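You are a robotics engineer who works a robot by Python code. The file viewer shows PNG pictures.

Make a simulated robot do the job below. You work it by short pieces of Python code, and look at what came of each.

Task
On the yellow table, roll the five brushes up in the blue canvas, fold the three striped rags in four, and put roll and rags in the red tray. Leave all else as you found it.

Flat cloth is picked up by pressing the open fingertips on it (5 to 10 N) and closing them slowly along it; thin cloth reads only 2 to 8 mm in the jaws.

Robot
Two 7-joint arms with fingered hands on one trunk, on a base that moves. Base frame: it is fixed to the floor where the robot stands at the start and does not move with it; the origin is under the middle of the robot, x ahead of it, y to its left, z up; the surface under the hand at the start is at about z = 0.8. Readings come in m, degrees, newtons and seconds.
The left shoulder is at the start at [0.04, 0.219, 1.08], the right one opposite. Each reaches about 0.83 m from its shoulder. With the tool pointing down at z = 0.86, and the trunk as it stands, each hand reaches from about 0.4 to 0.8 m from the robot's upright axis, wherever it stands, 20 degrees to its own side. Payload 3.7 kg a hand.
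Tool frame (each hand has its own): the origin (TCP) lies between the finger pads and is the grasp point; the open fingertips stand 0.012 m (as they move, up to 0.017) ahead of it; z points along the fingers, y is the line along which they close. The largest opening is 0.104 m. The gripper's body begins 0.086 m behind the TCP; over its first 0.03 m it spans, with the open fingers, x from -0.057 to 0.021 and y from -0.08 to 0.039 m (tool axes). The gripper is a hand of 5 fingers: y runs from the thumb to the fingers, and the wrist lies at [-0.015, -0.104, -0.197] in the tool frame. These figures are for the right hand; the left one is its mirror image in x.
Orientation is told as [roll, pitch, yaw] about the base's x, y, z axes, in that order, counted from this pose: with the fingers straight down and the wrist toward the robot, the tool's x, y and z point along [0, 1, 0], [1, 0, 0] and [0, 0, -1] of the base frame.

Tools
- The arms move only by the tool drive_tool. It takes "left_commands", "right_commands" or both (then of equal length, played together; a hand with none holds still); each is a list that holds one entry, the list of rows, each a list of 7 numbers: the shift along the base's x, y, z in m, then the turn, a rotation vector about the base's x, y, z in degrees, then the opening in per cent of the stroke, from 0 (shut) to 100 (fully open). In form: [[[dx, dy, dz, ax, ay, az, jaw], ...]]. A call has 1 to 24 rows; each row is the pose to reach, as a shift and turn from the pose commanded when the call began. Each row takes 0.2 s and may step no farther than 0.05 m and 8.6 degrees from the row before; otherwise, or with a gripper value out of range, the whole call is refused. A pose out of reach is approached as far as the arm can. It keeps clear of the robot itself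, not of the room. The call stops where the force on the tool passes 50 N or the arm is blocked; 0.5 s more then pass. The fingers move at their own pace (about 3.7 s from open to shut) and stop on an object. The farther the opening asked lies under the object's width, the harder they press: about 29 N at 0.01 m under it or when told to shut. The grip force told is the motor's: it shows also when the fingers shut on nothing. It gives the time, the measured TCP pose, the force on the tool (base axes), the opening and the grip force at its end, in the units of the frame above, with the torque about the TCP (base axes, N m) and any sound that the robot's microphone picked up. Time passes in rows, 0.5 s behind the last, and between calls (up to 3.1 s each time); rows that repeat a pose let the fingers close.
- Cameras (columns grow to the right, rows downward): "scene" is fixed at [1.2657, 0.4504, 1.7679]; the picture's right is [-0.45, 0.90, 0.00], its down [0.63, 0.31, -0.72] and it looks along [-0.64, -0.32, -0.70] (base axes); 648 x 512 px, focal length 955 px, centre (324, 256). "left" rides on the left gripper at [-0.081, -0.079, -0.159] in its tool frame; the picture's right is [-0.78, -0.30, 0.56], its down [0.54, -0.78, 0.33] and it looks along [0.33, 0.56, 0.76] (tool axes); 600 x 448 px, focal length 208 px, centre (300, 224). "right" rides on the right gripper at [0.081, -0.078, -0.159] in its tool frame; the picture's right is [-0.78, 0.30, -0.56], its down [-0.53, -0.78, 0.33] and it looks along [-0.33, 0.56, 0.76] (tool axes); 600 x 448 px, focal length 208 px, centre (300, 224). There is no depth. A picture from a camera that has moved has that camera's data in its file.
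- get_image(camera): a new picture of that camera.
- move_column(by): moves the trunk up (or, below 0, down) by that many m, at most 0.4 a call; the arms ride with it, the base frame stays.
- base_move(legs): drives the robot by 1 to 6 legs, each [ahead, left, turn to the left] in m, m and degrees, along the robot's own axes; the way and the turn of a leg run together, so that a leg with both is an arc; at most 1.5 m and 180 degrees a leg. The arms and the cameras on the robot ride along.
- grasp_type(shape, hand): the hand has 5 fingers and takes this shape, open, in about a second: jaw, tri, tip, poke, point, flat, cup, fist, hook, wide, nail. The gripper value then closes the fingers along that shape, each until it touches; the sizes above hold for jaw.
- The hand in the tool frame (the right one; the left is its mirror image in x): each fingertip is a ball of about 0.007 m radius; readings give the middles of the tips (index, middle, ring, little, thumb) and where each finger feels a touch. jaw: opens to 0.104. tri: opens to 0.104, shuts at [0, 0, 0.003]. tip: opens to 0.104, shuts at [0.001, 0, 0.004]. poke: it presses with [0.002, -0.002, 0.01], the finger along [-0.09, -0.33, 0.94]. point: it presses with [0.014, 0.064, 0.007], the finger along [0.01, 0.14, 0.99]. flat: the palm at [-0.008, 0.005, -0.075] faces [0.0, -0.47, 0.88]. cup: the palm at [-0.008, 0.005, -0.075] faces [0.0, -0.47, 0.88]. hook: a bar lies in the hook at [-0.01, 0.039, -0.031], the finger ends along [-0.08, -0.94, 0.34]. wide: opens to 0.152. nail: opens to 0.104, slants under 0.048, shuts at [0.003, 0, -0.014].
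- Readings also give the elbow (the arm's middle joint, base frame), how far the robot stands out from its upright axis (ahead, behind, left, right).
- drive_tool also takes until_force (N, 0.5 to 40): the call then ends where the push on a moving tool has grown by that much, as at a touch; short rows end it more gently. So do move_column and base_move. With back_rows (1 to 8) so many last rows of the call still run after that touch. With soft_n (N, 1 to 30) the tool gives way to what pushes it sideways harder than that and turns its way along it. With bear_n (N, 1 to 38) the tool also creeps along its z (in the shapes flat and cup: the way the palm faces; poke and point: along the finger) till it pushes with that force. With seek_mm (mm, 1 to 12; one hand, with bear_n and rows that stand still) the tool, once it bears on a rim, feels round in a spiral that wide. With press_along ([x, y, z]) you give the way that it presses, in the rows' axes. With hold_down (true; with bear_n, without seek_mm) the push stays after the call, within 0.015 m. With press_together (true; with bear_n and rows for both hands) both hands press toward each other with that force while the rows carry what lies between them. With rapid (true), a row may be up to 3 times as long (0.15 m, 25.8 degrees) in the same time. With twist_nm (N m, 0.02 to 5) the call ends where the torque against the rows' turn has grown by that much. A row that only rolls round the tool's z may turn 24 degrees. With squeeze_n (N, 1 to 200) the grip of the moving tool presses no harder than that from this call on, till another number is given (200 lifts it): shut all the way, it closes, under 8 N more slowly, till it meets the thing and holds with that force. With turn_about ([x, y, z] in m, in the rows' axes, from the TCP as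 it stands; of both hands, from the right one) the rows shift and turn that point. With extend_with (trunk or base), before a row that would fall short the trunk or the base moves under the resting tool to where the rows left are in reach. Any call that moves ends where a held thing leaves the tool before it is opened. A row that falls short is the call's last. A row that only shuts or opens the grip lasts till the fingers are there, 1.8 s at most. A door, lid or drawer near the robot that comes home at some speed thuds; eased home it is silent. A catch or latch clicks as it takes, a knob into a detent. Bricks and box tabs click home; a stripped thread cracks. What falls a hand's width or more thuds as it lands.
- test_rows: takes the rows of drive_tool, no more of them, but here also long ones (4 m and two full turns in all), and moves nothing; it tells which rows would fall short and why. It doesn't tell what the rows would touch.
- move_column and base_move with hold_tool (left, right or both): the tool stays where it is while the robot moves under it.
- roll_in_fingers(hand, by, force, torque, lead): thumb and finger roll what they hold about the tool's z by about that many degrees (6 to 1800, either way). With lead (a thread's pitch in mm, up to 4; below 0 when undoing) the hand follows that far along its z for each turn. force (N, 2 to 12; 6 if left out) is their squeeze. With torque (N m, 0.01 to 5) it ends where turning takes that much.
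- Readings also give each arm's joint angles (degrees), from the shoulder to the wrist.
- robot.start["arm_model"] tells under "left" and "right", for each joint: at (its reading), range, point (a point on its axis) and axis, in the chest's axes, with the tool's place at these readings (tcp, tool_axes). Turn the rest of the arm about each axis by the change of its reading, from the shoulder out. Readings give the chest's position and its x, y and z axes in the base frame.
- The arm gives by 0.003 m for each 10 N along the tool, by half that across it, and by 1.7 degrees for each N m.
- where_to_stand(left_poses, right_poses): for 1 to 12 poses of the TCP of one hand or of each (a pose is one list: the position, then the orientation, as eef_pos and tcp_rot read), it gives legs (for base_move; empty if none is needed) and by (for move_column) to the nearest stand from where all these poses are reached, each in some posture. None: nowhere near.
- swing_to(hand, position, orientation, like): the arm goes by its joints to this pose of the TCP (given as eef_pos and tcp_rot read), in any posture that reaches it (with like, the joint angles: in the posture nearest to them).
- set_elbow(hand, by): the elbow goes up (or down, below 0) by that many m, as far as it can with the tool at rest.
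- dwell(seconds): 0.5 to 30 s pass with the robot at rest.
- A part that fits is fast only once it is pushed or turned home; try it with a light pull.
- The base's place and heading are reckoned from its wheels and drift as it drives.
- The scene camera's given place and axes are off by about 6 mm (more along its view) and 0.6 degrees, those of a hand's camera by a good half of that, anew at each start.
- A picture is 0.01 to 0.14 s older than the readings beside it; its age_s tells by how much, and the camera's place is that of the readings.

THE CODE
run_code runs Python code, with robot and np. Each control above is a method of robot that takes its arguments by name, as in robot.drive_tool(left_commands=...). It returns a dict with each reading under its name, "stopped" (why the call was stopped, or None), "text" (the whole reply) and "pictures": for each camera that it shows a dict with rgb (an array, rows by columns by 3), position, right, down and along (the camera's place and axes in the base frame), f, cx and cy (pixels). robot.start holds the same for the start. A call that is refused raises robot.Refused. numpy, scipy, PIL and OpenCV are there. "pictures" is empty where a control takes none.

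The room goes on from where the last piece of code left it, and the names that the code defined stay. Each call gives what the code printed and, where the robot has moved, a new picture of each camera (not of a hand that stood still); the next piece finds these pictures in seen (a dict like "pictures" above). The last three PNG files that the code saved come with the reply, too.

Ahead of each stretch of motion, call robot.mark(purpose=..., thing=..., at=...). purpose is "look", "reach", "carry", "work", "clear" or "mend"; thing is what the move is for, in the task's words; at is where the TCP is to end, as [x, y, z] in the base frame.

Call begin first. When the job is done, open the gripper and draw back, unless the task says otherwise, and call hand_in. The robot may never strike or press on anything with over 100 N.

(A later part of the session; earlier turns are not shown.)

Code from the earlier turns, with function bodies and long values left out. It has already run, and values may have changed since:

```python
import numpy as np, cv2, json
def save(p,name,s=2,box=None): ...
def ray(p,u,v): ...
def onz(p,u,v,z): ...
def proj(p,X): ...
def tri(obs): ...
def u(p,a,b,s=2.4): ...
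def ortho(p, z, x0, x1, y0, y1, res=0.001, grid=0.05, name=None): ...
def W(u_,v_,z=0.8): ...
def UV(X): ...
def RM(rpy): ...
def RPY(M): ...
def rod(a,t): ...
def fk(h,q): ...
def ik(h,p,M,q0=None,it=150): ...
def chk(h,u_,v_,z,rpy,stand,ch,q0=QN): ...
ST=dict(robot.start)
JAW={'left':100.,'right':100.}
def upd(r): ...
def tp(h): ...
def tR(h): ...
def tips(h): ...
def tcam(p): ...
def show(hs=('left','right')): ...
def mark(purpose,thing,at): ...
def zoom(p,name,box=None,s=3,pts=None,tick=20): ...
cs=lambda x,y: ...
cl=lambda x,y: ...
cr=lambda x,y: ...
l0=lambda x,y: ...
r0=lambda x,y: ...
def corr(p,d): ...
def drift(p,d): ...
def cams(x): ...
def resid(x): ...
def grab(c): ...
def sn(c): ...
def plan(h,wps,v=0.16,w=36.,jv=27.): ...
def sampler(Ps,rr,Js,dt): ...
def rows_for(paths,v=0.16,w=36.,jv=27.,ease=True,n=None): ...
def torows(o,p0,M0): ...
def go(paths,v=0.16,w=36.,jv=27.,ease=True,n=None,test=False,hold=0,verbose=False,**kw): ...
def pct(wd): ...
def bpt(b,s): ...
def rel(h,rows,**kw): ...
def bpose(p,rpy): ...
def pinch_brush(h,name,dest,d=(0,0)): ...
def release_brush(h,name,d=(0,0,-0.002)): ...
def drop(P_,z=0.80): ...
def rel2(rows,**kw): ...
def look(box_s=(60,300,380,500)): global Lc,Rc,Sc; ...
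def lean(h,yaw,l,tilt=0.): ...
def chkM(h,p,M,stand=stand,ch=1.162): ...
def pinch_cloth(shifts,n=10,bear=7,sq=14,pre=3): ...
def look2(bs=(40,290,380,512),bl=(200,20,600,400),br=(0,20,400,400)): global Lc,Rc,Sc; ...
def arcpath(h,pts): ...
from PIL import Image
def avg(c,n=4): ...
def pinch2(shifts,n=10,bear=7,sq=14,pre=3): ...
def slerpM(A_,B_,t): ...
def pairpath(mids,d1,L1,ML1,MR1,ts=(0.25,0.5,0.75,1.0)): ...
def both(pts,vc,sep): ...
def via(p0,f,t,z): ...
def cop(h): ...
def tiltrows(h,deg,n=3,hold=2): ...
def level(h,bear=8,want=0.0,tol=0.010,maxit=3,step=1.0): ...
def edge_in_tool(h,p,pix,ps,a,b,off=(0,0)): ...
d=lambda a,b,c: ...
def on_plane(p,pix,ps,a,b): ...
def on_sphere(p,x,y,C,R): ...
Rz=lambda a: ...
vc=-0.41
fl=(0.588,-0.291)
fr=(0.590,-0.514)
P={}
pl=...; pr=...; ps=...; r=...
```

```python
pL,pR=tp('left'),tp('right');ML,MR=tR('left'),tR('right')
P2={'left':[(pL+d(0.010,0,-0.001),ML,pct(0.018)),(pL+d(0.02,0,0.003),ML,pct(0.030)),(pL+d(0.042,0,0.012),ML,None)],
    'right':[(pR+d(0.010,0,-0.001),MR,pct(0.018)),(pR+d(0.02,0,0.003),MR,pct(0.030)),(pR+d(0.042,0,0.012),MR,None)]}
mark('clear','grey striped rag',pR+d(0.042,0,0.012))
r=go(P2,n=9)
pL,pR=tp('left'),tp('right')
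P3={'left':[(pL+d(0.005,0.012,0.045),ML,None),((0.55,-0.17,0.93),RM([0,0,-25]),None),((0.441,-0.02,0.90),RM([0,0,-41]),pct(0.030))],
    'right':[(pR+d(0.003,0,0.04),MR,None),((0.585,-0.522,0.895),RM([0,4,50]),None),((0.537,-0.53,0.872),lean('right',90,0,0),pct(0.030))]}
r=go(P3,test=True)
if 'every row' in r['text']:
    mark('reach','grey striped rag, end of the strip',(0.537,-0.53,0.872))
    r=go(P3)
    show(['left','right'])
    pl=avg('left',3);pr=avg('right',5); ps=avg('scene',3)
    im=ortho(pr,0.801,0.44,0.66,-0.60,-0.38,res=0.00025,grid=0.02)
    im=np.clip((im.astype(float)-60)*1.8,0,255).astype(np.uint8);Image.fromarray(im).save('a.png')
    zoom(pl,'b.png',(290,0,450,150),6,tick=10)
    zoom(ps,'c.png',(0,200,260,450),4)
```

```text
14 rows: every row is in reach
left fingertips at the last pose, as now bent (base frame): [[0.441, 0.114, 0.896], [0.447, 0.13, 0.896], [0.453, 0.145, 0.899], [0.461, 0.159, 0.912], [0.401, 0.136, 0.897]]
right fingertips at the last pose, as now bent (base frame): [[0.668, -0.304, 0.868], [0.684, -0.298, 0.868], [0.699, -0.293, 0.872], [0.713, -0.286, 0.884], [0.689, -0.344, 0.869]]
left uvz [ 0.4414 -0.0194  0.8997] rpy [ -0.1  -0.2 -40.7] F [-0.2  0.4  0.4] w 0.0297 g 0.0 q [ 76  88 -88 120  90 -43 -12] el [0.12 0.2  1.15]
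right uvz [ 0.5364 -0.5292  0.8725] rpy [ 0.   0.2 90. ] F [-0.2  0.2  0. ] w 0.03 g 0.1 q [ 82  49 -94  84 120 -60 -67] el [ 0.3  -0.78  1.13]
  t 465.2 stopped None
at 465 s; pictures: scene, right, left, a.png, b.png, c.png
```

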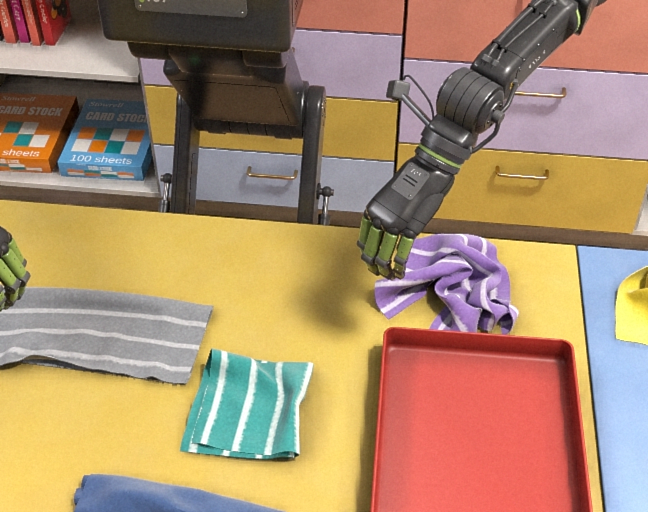

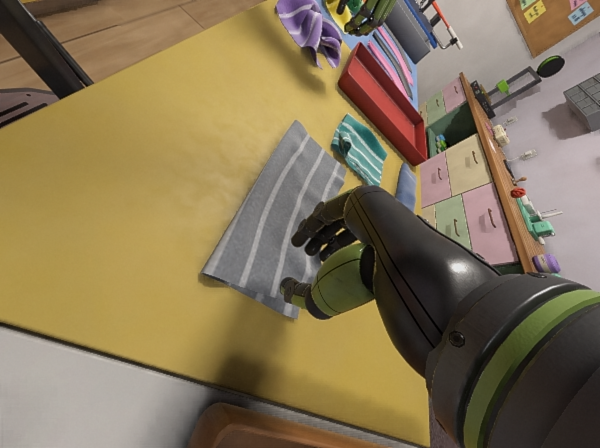

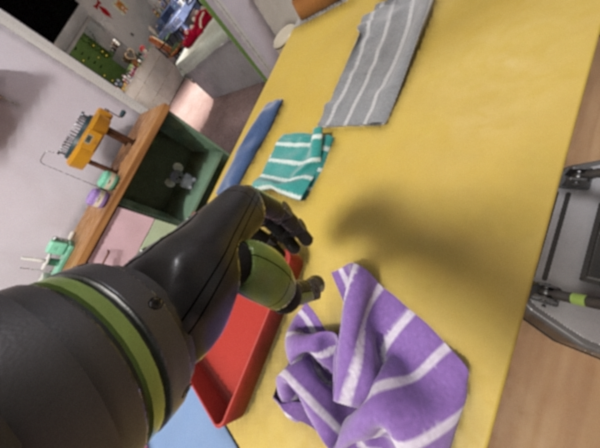

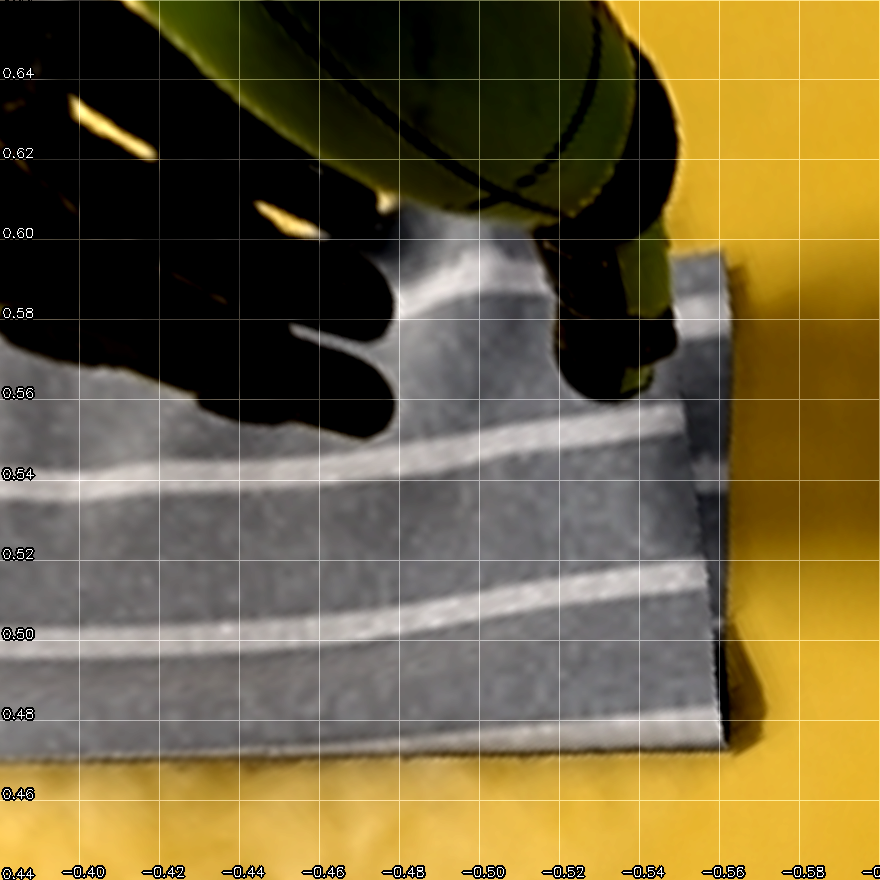

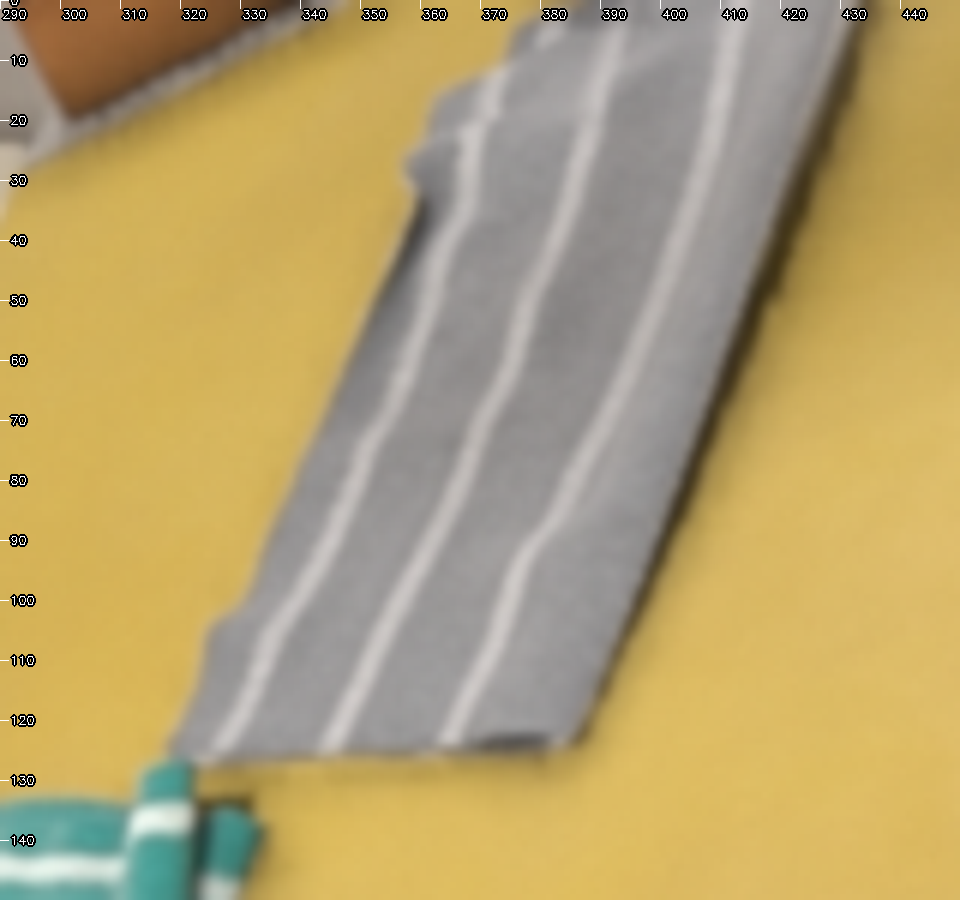

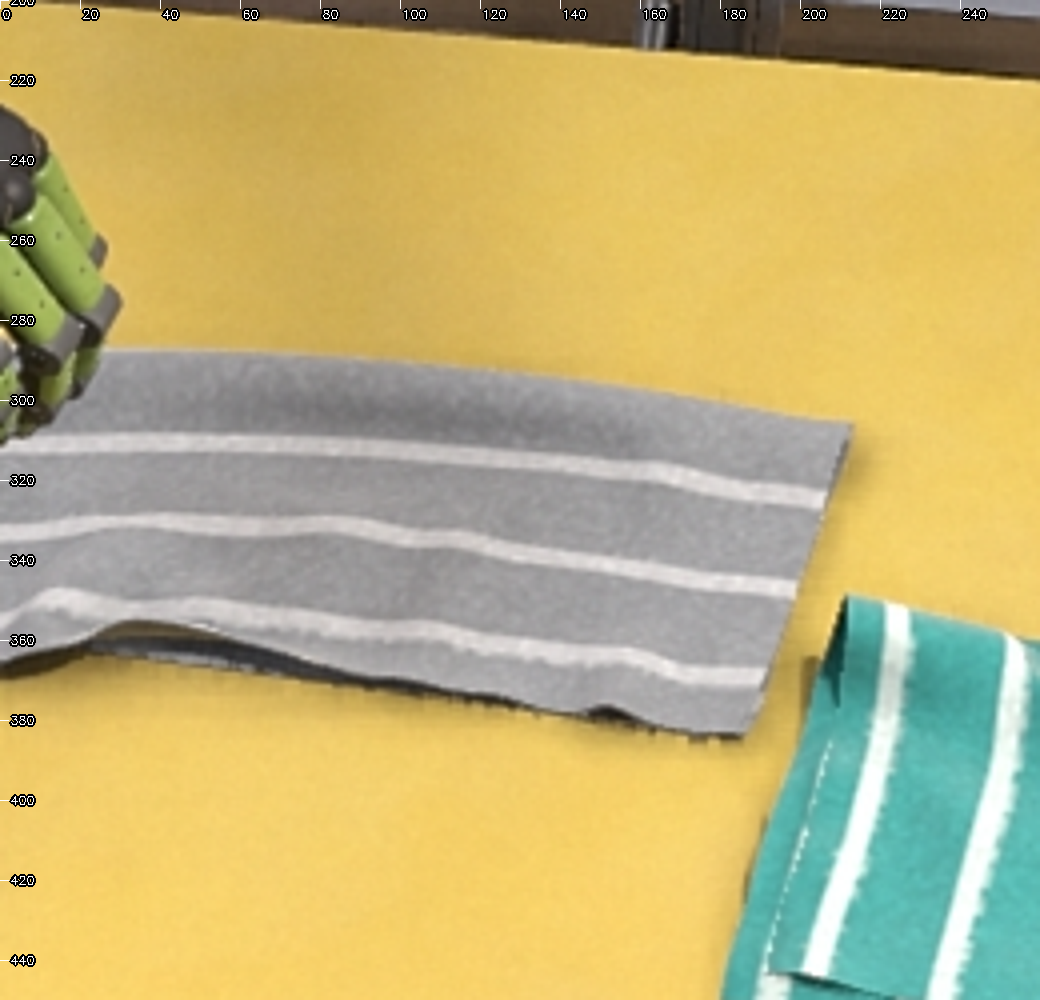

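```python
Pp=d(0.541,-0.5362,0.8125);M=lean('right',90,0,0.1)
mark('reach','grey striped rag, end of the strip',Pp)
r=go({'right':[(Pp+d(0,0,0.015),M,None),(Pp,M,None)]},v=0.08)
j=JAW['right']
r=rel('right',[(0,0,0,j)]*5,bear_n=8)
show(['right']);print(cop('right'),ST['right_fingertips'])
pr=avg('right',4)
zoom(pr,'b.png',(200,200,360,340),6,pts=drop(tips('right'),0.80))
```

```text
right uvz [ 0.5414 -0.5365  0.8119] rpy [-0.4 -0.4 90. ] F [-0.5 -0.3  9.7] w 0.0275 g 0.0 q [ 75  47 -95  78 121 -56 -75] el [ 0.31 -0.78  1.1 ]
  t 468.5 stopped None
(array([-0.0043, -0.0109]), array([ 0.48, -0.27, -9.71]), array([ 0.108, -0.037,  0.029])) [[0.0065, 0.0223, 0.0048], [-0.0109, 0.0215, 0.0035], [-0.0271, 0.0223, -0.0008], [-0.0421, 0.0241, -0.0123], [0.0003, -0.0235, 0.003]]
at 469 s; pictures: scene, right, b.png
```

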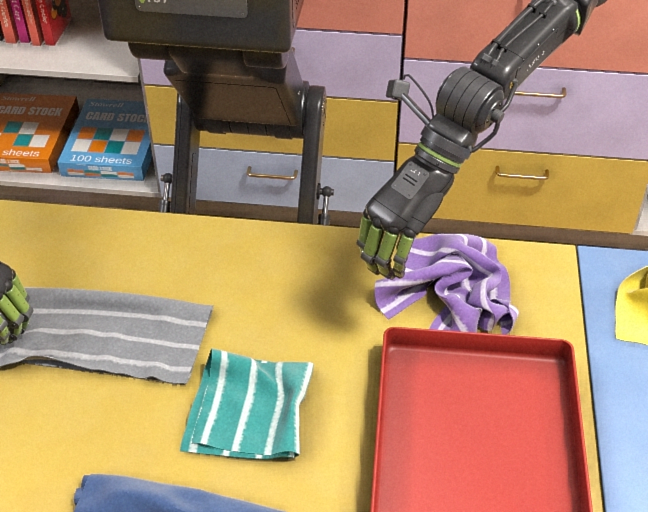

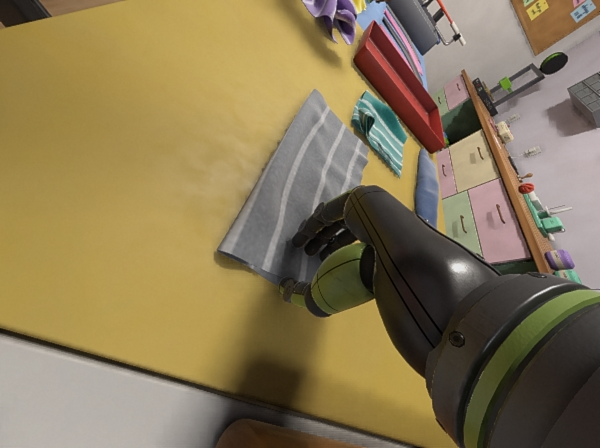

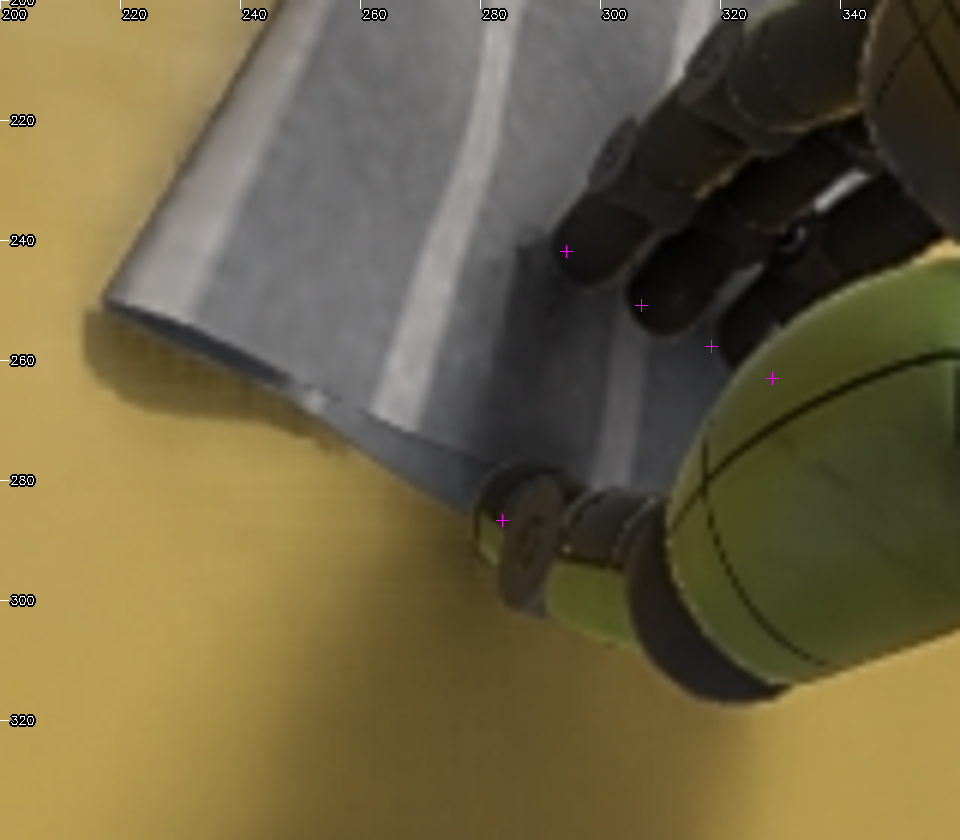

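```python
j0=JAW['right'];j1=pct(0.040)
mark('reach','grey striped rag, end of the strip',tp('right')+d(0,0.0055,0))
r=rel('right',[(0,0.0055*k/4,0,j0+(j1-j0)*k/4) for k in range(1,5)]+[(0,0.0055,0,j1)],bear_n=8)
show(['right']);print(cop('right'),ST['right_fingertips'])
pr=avg('right',4)
zoom(pr,'b.png',(200,200,360,340),6,pts=drop(tips('right'),0.80))
```

```text
right uvz [ 0.5415 -0.5308  0.8112] rpy [-0.4 -0.5 90. ] F [ 0.2 -0.5  7. ] w 0.0448 g 0.2 q [ 75  47 -95  78 121 -56 -74] el [ 0.31 -0.77  1.1 ]
  t 470.0 stopped None
(array([-0.0038, -0.0008]), array([-0.2 , -0.42, -7.  ]), array([ 0.01 , -0.029,  0.04 ])) [[0.0059, 0.0302, 0.0042], [-0.0105, 0.0273, 0.0044], [-0.0267, 0.0277, 0.0001], [-0.0432, 0.0278, -0.0121], [-0.0001, -0.0303, 0.0031]]
at 470 s; pictures: scene, right, b.png
```

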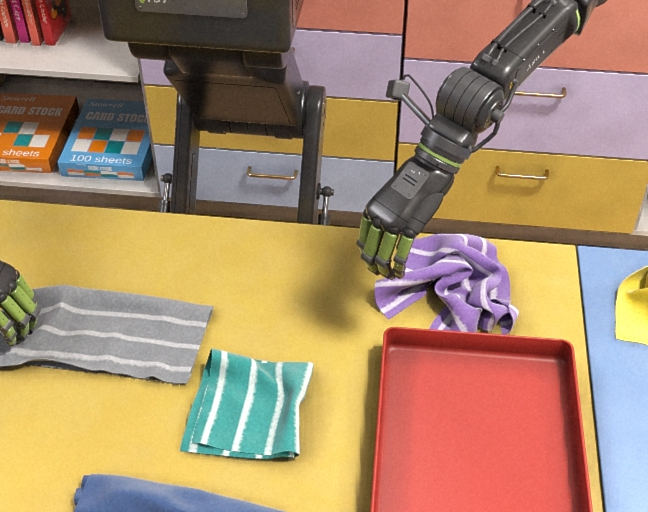

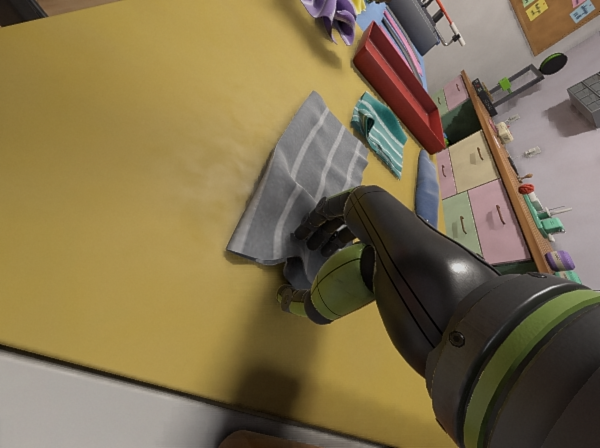

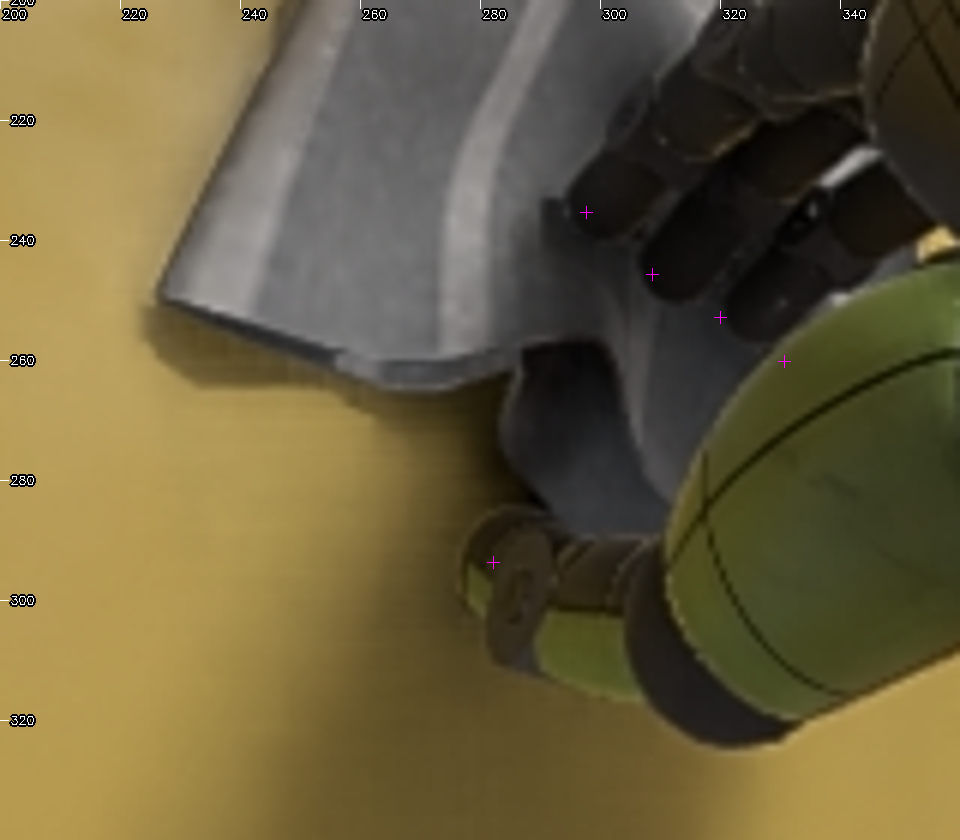

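```python
pr=avg('right',12)
im=zoom(pr,'b.png',(245,225,345,320),10,pts=drop(tips('right'),0.80),tick=10)
g=(np.clip(im.astype(float)/150,0,1)**0.6*255).astype(np.uint8);Image.fromarray(g).save('b.png')
im=ortho(pr,0.801,0.46,0.64,-0.60,-0.42,res=0.0002,grid=0.02)
Image.fromarray((np.clip(im.astype(float)/170,0,1)**0.7*255).astype(np.uint8)).save('a.png')
pl=avg('left',4);ps=avg('scene',4)
zoom(ps,'c.png',(0,260,120,400),7,tick=10)
print(tips('right').round(4))
```

```text
[[ 0.5356 -0.5006  0.8072]
 [ 0.552  -0.5035  0.8071]
 [ 0.5682 -0.5031  0.8115]
 [ 0.5846 -0.5031  0.8238]
 [ 0.5416 -0.5611  0.8078]]
at 470 s; pictures: b.png, a.png, c.png
```

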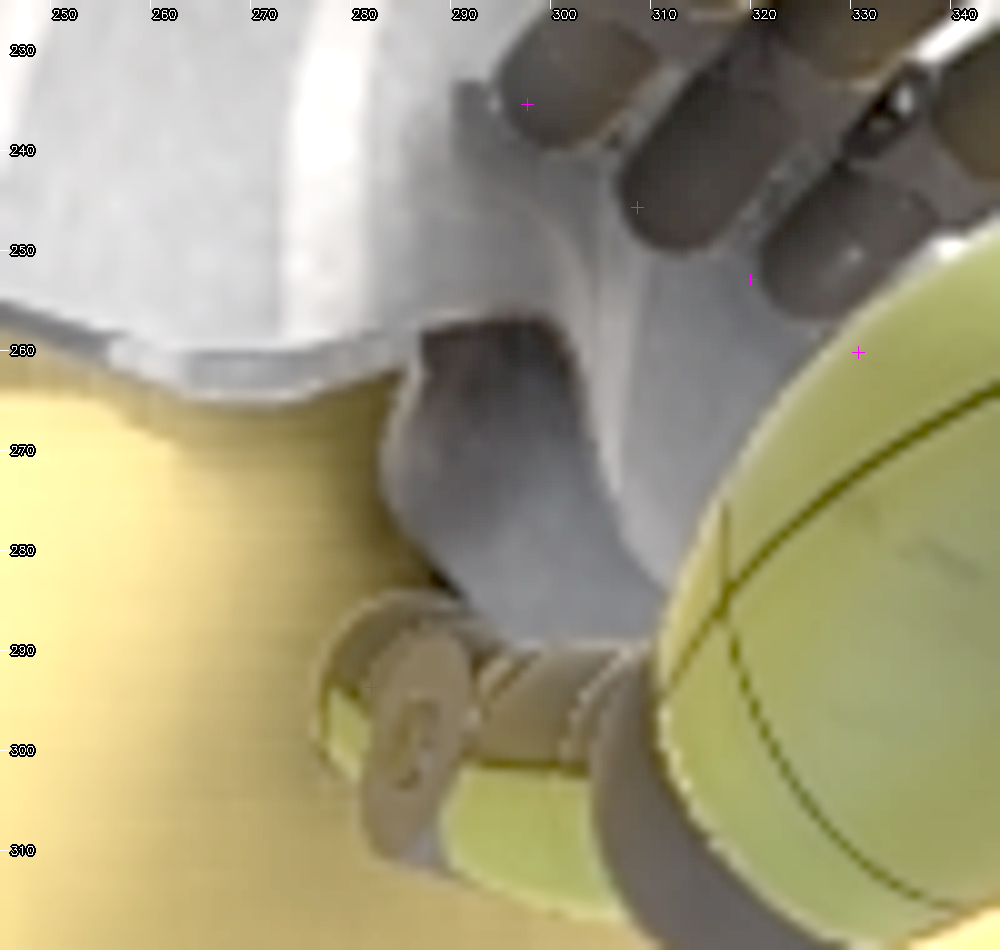

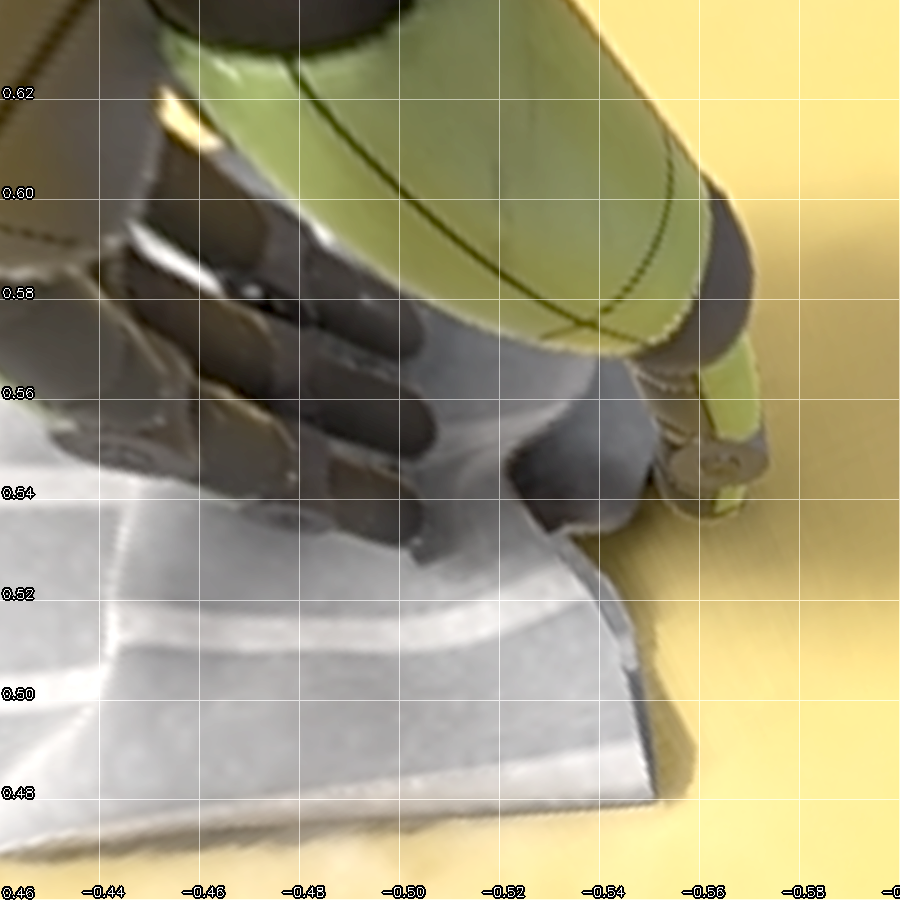

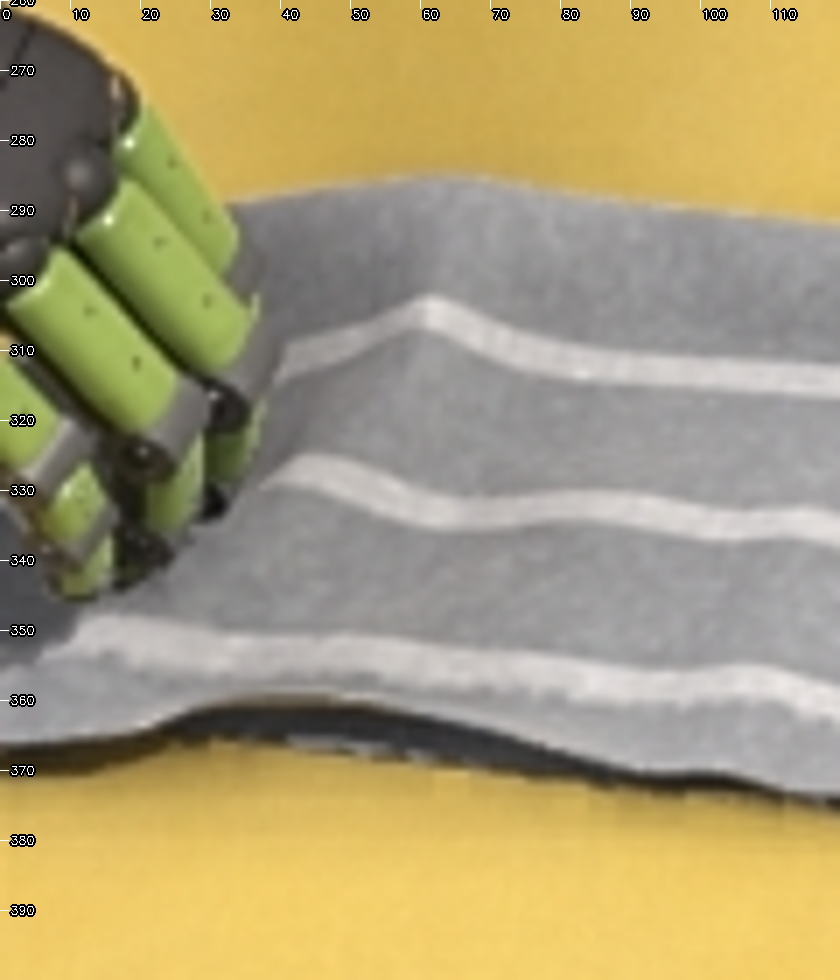

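```python
JAW['right']=pct(0.044)
mark('reach','grey striped rag, end of the strip',tp('right')+d(0,0.019,0))
r=pinch2({'right':(0,0.019)},n=11,bear=7,sq=14,pre=0)
pr=avg('right',6)
im=zoom(pr,'a.png',(225,205,355,340),7,tick=10)
Image.fromarray((np.clip(im.astype(float)/170,0,1)**0.6*255).astype(np.uint8)).save('a.png')
if ST['right_width']>0.004:
    p0=tp('right')
    mark('work','grey striped rag: lift the strip for the second fold',p0+d(0,0.003,0.035))
    r=go({'right':[(p0+d(0,0.003,0.035),lean('right',90,0,0),None)]},v=0.05)
    show(['right']);print(ST['right_fingertips'])
    pr=avg('right',6)
    im=zoom(pr,'b.png',(205,205,355,360),6,tick=10)
    Image.fromarray((np.clip(im.astype(float)/170,0,1)**0.6*255).astype(np.uint8)).save('b.png')
    ps=avg('scene',3);zoom(ps,'c.png',(0,240,220,400),4.5,tick=20)
```

```text
right uvz [ 0.5415 -0.5125  0.8104] rpy [-0.4 -0.5 89.9] F [ 0.  -2.   7.8] w 0.013 g 14.2 q [ 75  45 -95  79 119 -54 -71] el [ 0.32 -0.77  1.1 ]
  t 472.9 stopped None
right [[0.0061, 0.0103, 0.0032], [-0.0111, 0.0113, 0.0017], [0.0007, -0.0047, 0.0006]]
right uvz [ 0.5401 -0.5096  0.8411] rpy [ 0.3  0.1 89.9] F [-0.4 -0.2 -0.1] w 0.01 g 14.0 q [ 78  46 -94  82 118 -57 -67] el [ 0.32 -0.77  1.11]
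  t 474.6 stopped None
[[0.0061, 0.0103, 0.0032], [-0.011, 0.0106, 0.0032], [-0.0277, 0.0071, 0.0001], [-0.0421, 0.0092, -0.0123], [0.0007, -0.0035, -0.0004]]
at 475 s; pictures: scene, right, a.png, b.png, c.png
```

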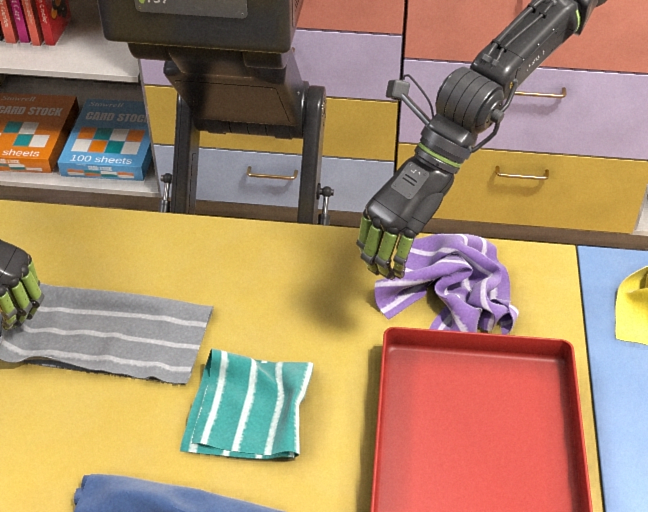

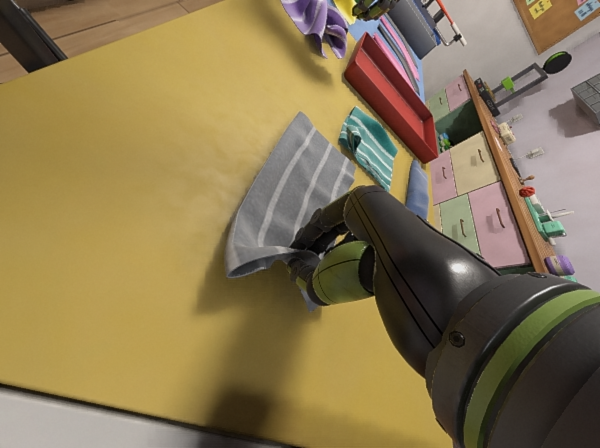

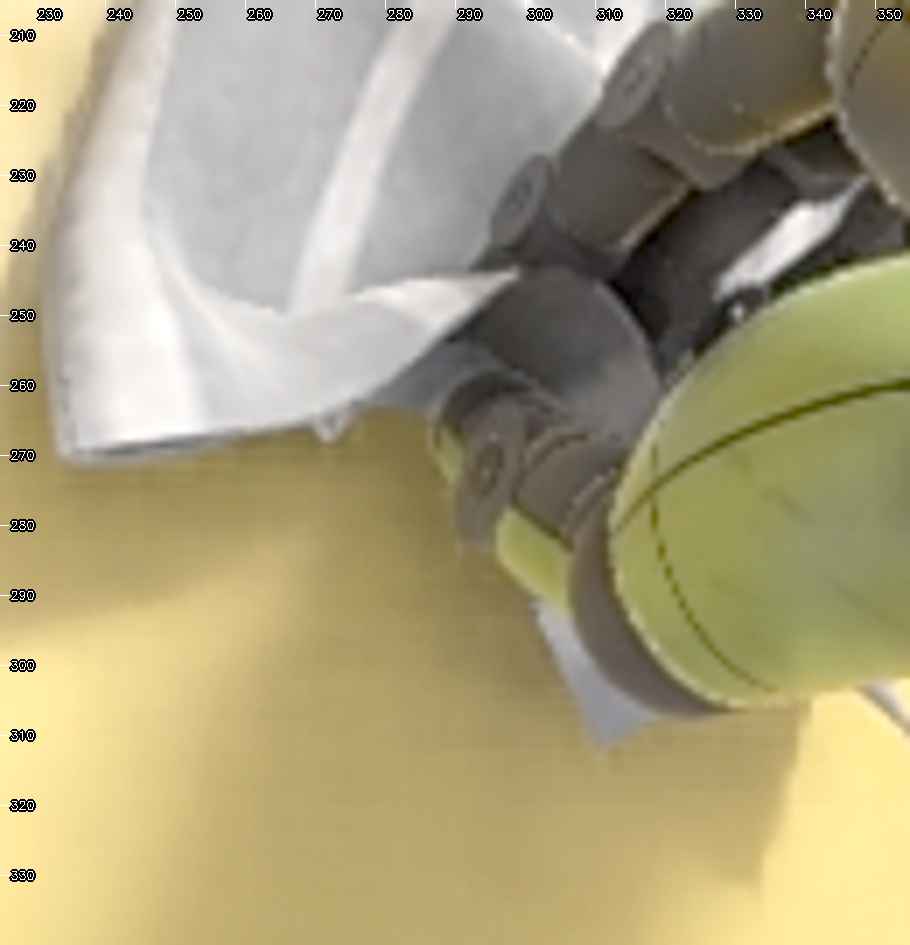

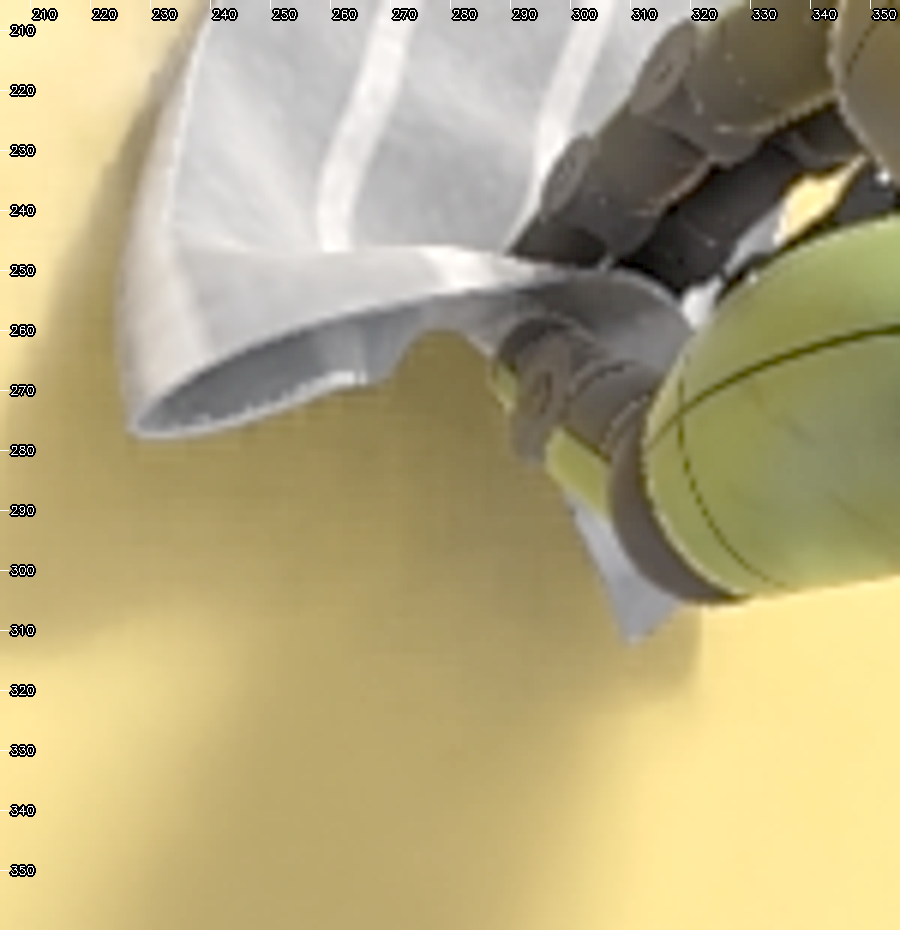

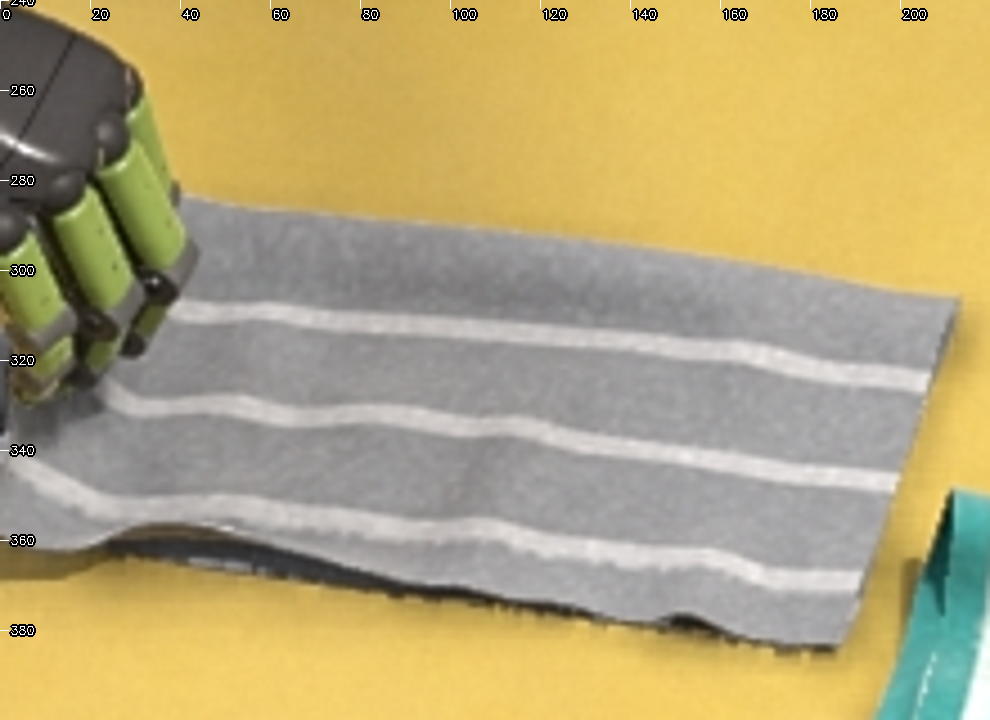

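```python
P={'right':[((0.541,v_,z_),lean('right',90,0,t_),None) for v_,z_,t_ in [(-0.488,0.885,-3),(-0.44,0.913,-9),(-0.385,0.908,-16),(-0.338,0.877,-22),(-0.308,0.843,-27),(-0.299,0.829,-28)]]}
r=go(P,test=True)
if 'every row' in r['text']:
    mark('work','grey striped rag: second fold',(0.541,-0.299,0.829))
    r=go(P,v=0.10)
    show(['right'])
    pr=avg('right',3);pl=avg('left',3);ps=avg('scene',3)
    zoom(pr,'a.png',(130,170,400,400),3.6)
    zoom(pl,'b.png',(290,0,450,150),6,tick=10)
    zoom(ps,'c.png',(40,230,260,420),4.5,tick=20)
```

```text
10 rows: every row is in reach
right fingertips at the last pose, as now bent (base frame): [[0.602, -0.098, 0.822], [0.617, -0.091, 0.822], [0.633, -0.088, 0.826], [0.645, -0.076, 0.836], [0.61, -0.107, 0.831]]
right uvz [ 0.5416 -0.2986  0.8289] rpy [ 0.2 28.1 90. ] F [-0.3  0.2  0.3] w 0.0092 g 14.2 q [  88    0 -109   61  102  -64  -31] el [ 0.4  -0.53  1.14]
  t 478.1 stopped None
at 478 s; pictures: scene, right, a.png, b.png, c.png
```

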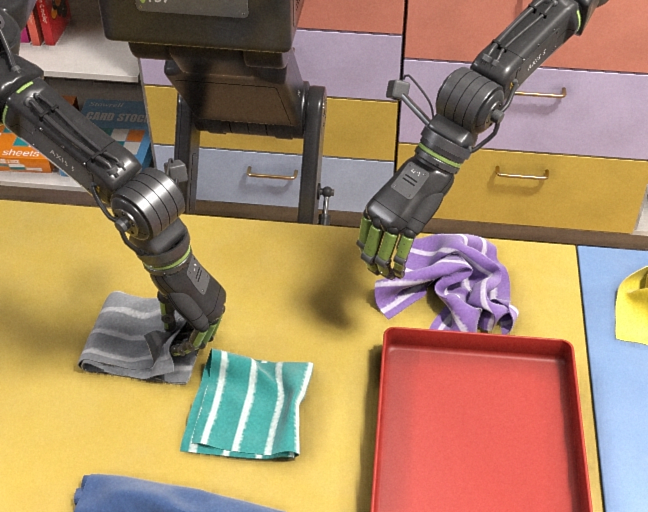

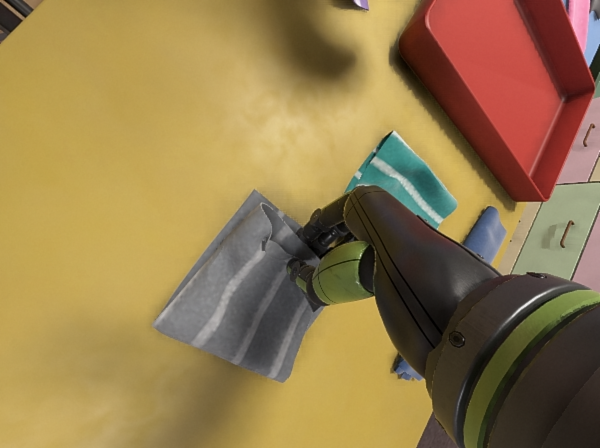

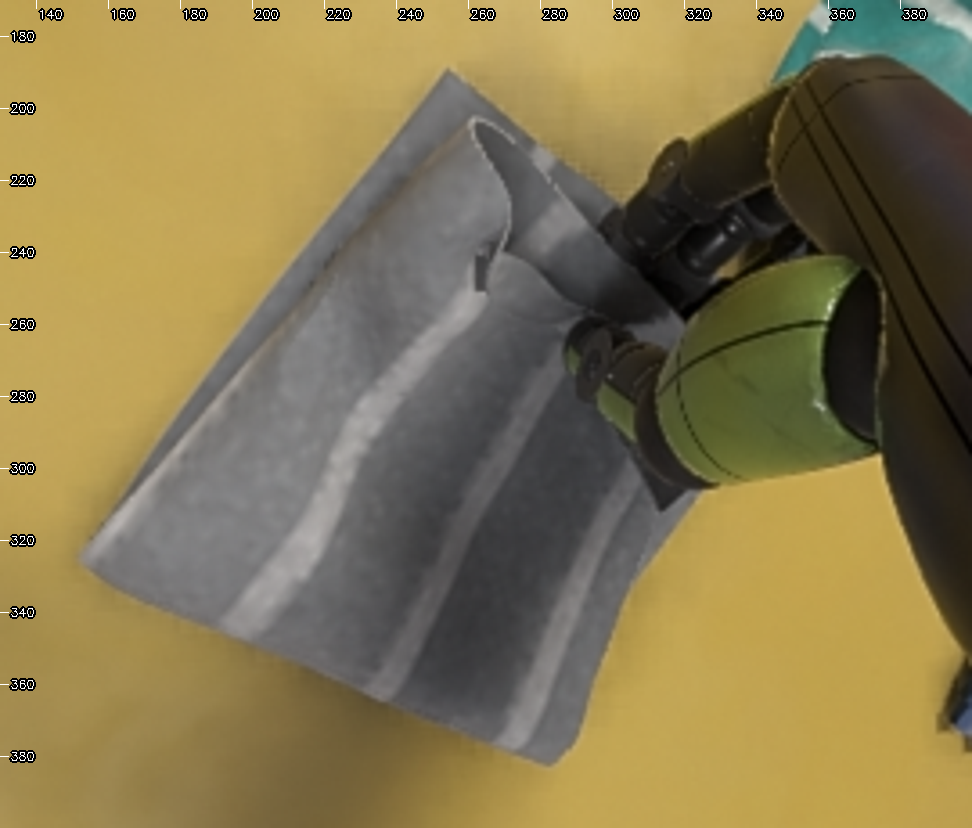

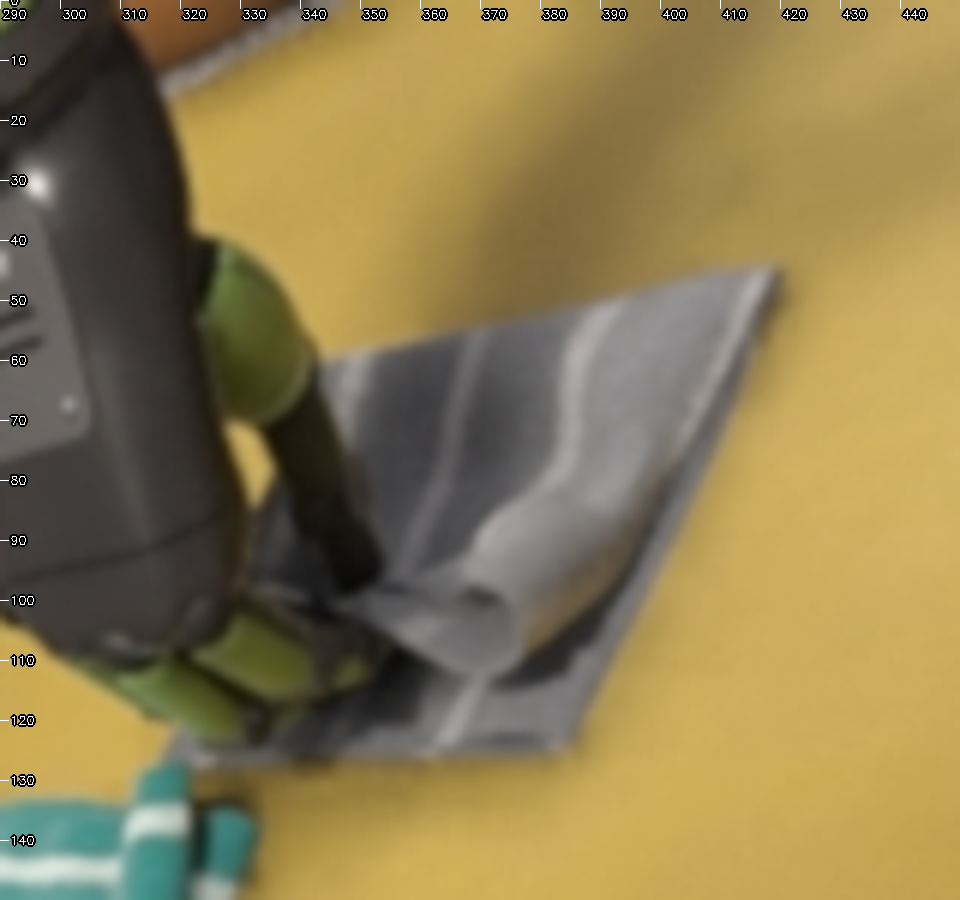

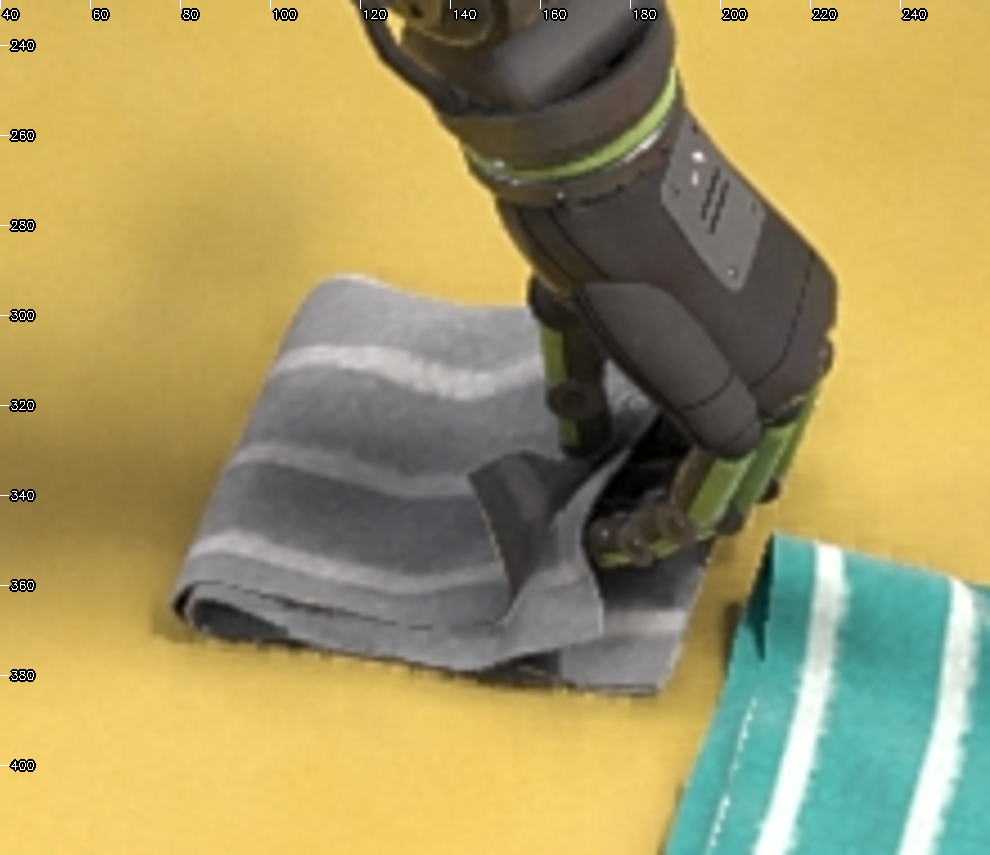

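```python
p0=tp('right');M=tR('right')
P={'right':[(p0+d(0,0.009,-0.002),M,None),(p0+d(0,0.018,-0.003),M,pct(0.02)),(p0+d(0,0.028,0.0),M,pct(0.032)),(p0+d(0,0.055,0.010),M,None),(p0+d(-0.005,0.068,0.05),lean('right',85,0,-18),None),((0.50,-0.27,0.95),lean('right',70,0,0),None)]}
r=go(P,test=True)
if 'every row' in r['text']:
    mark('clear','grey striped rag',(0.50,-0.27,0.95))
    r=go(P,v=0.09)
    show(['right'])
    pr=avg('right',3);pl=avg('left',3);ps=avg('scene',3)
    zoom(pr,'a.png',(100,230,400,448),3.3)
    zoom(pl,'b.png',(290,0,450,150),6,tick=10)
    zoom(ps,'c.png',(40,230,260,420),4.5,tick=20)
```

```text
13 rows: every row is in reach
right fingertips at the last pose, as now bent (base frame): [[0.555, -0.08, 0.948], [0.572, -0.08, 0.948], [0.588, -0.083, 0.951], [0.603, -0.082, 0.963], [0.56, -0.095, 0.951]]
right uvz [ 0.4992 -0.2693  0.9507] rpy [-0.1 -0.1 70. ] F [-0.3  0.2  0.1] w 0.0294 g 0.1 q [ 84  21 -84  98  80 -57   7] el [ 0.39 -0.65  1.13]
  t 482.1 stopped None
at 482 s; pictures: scene, right, a.png, b.png, c.png
```

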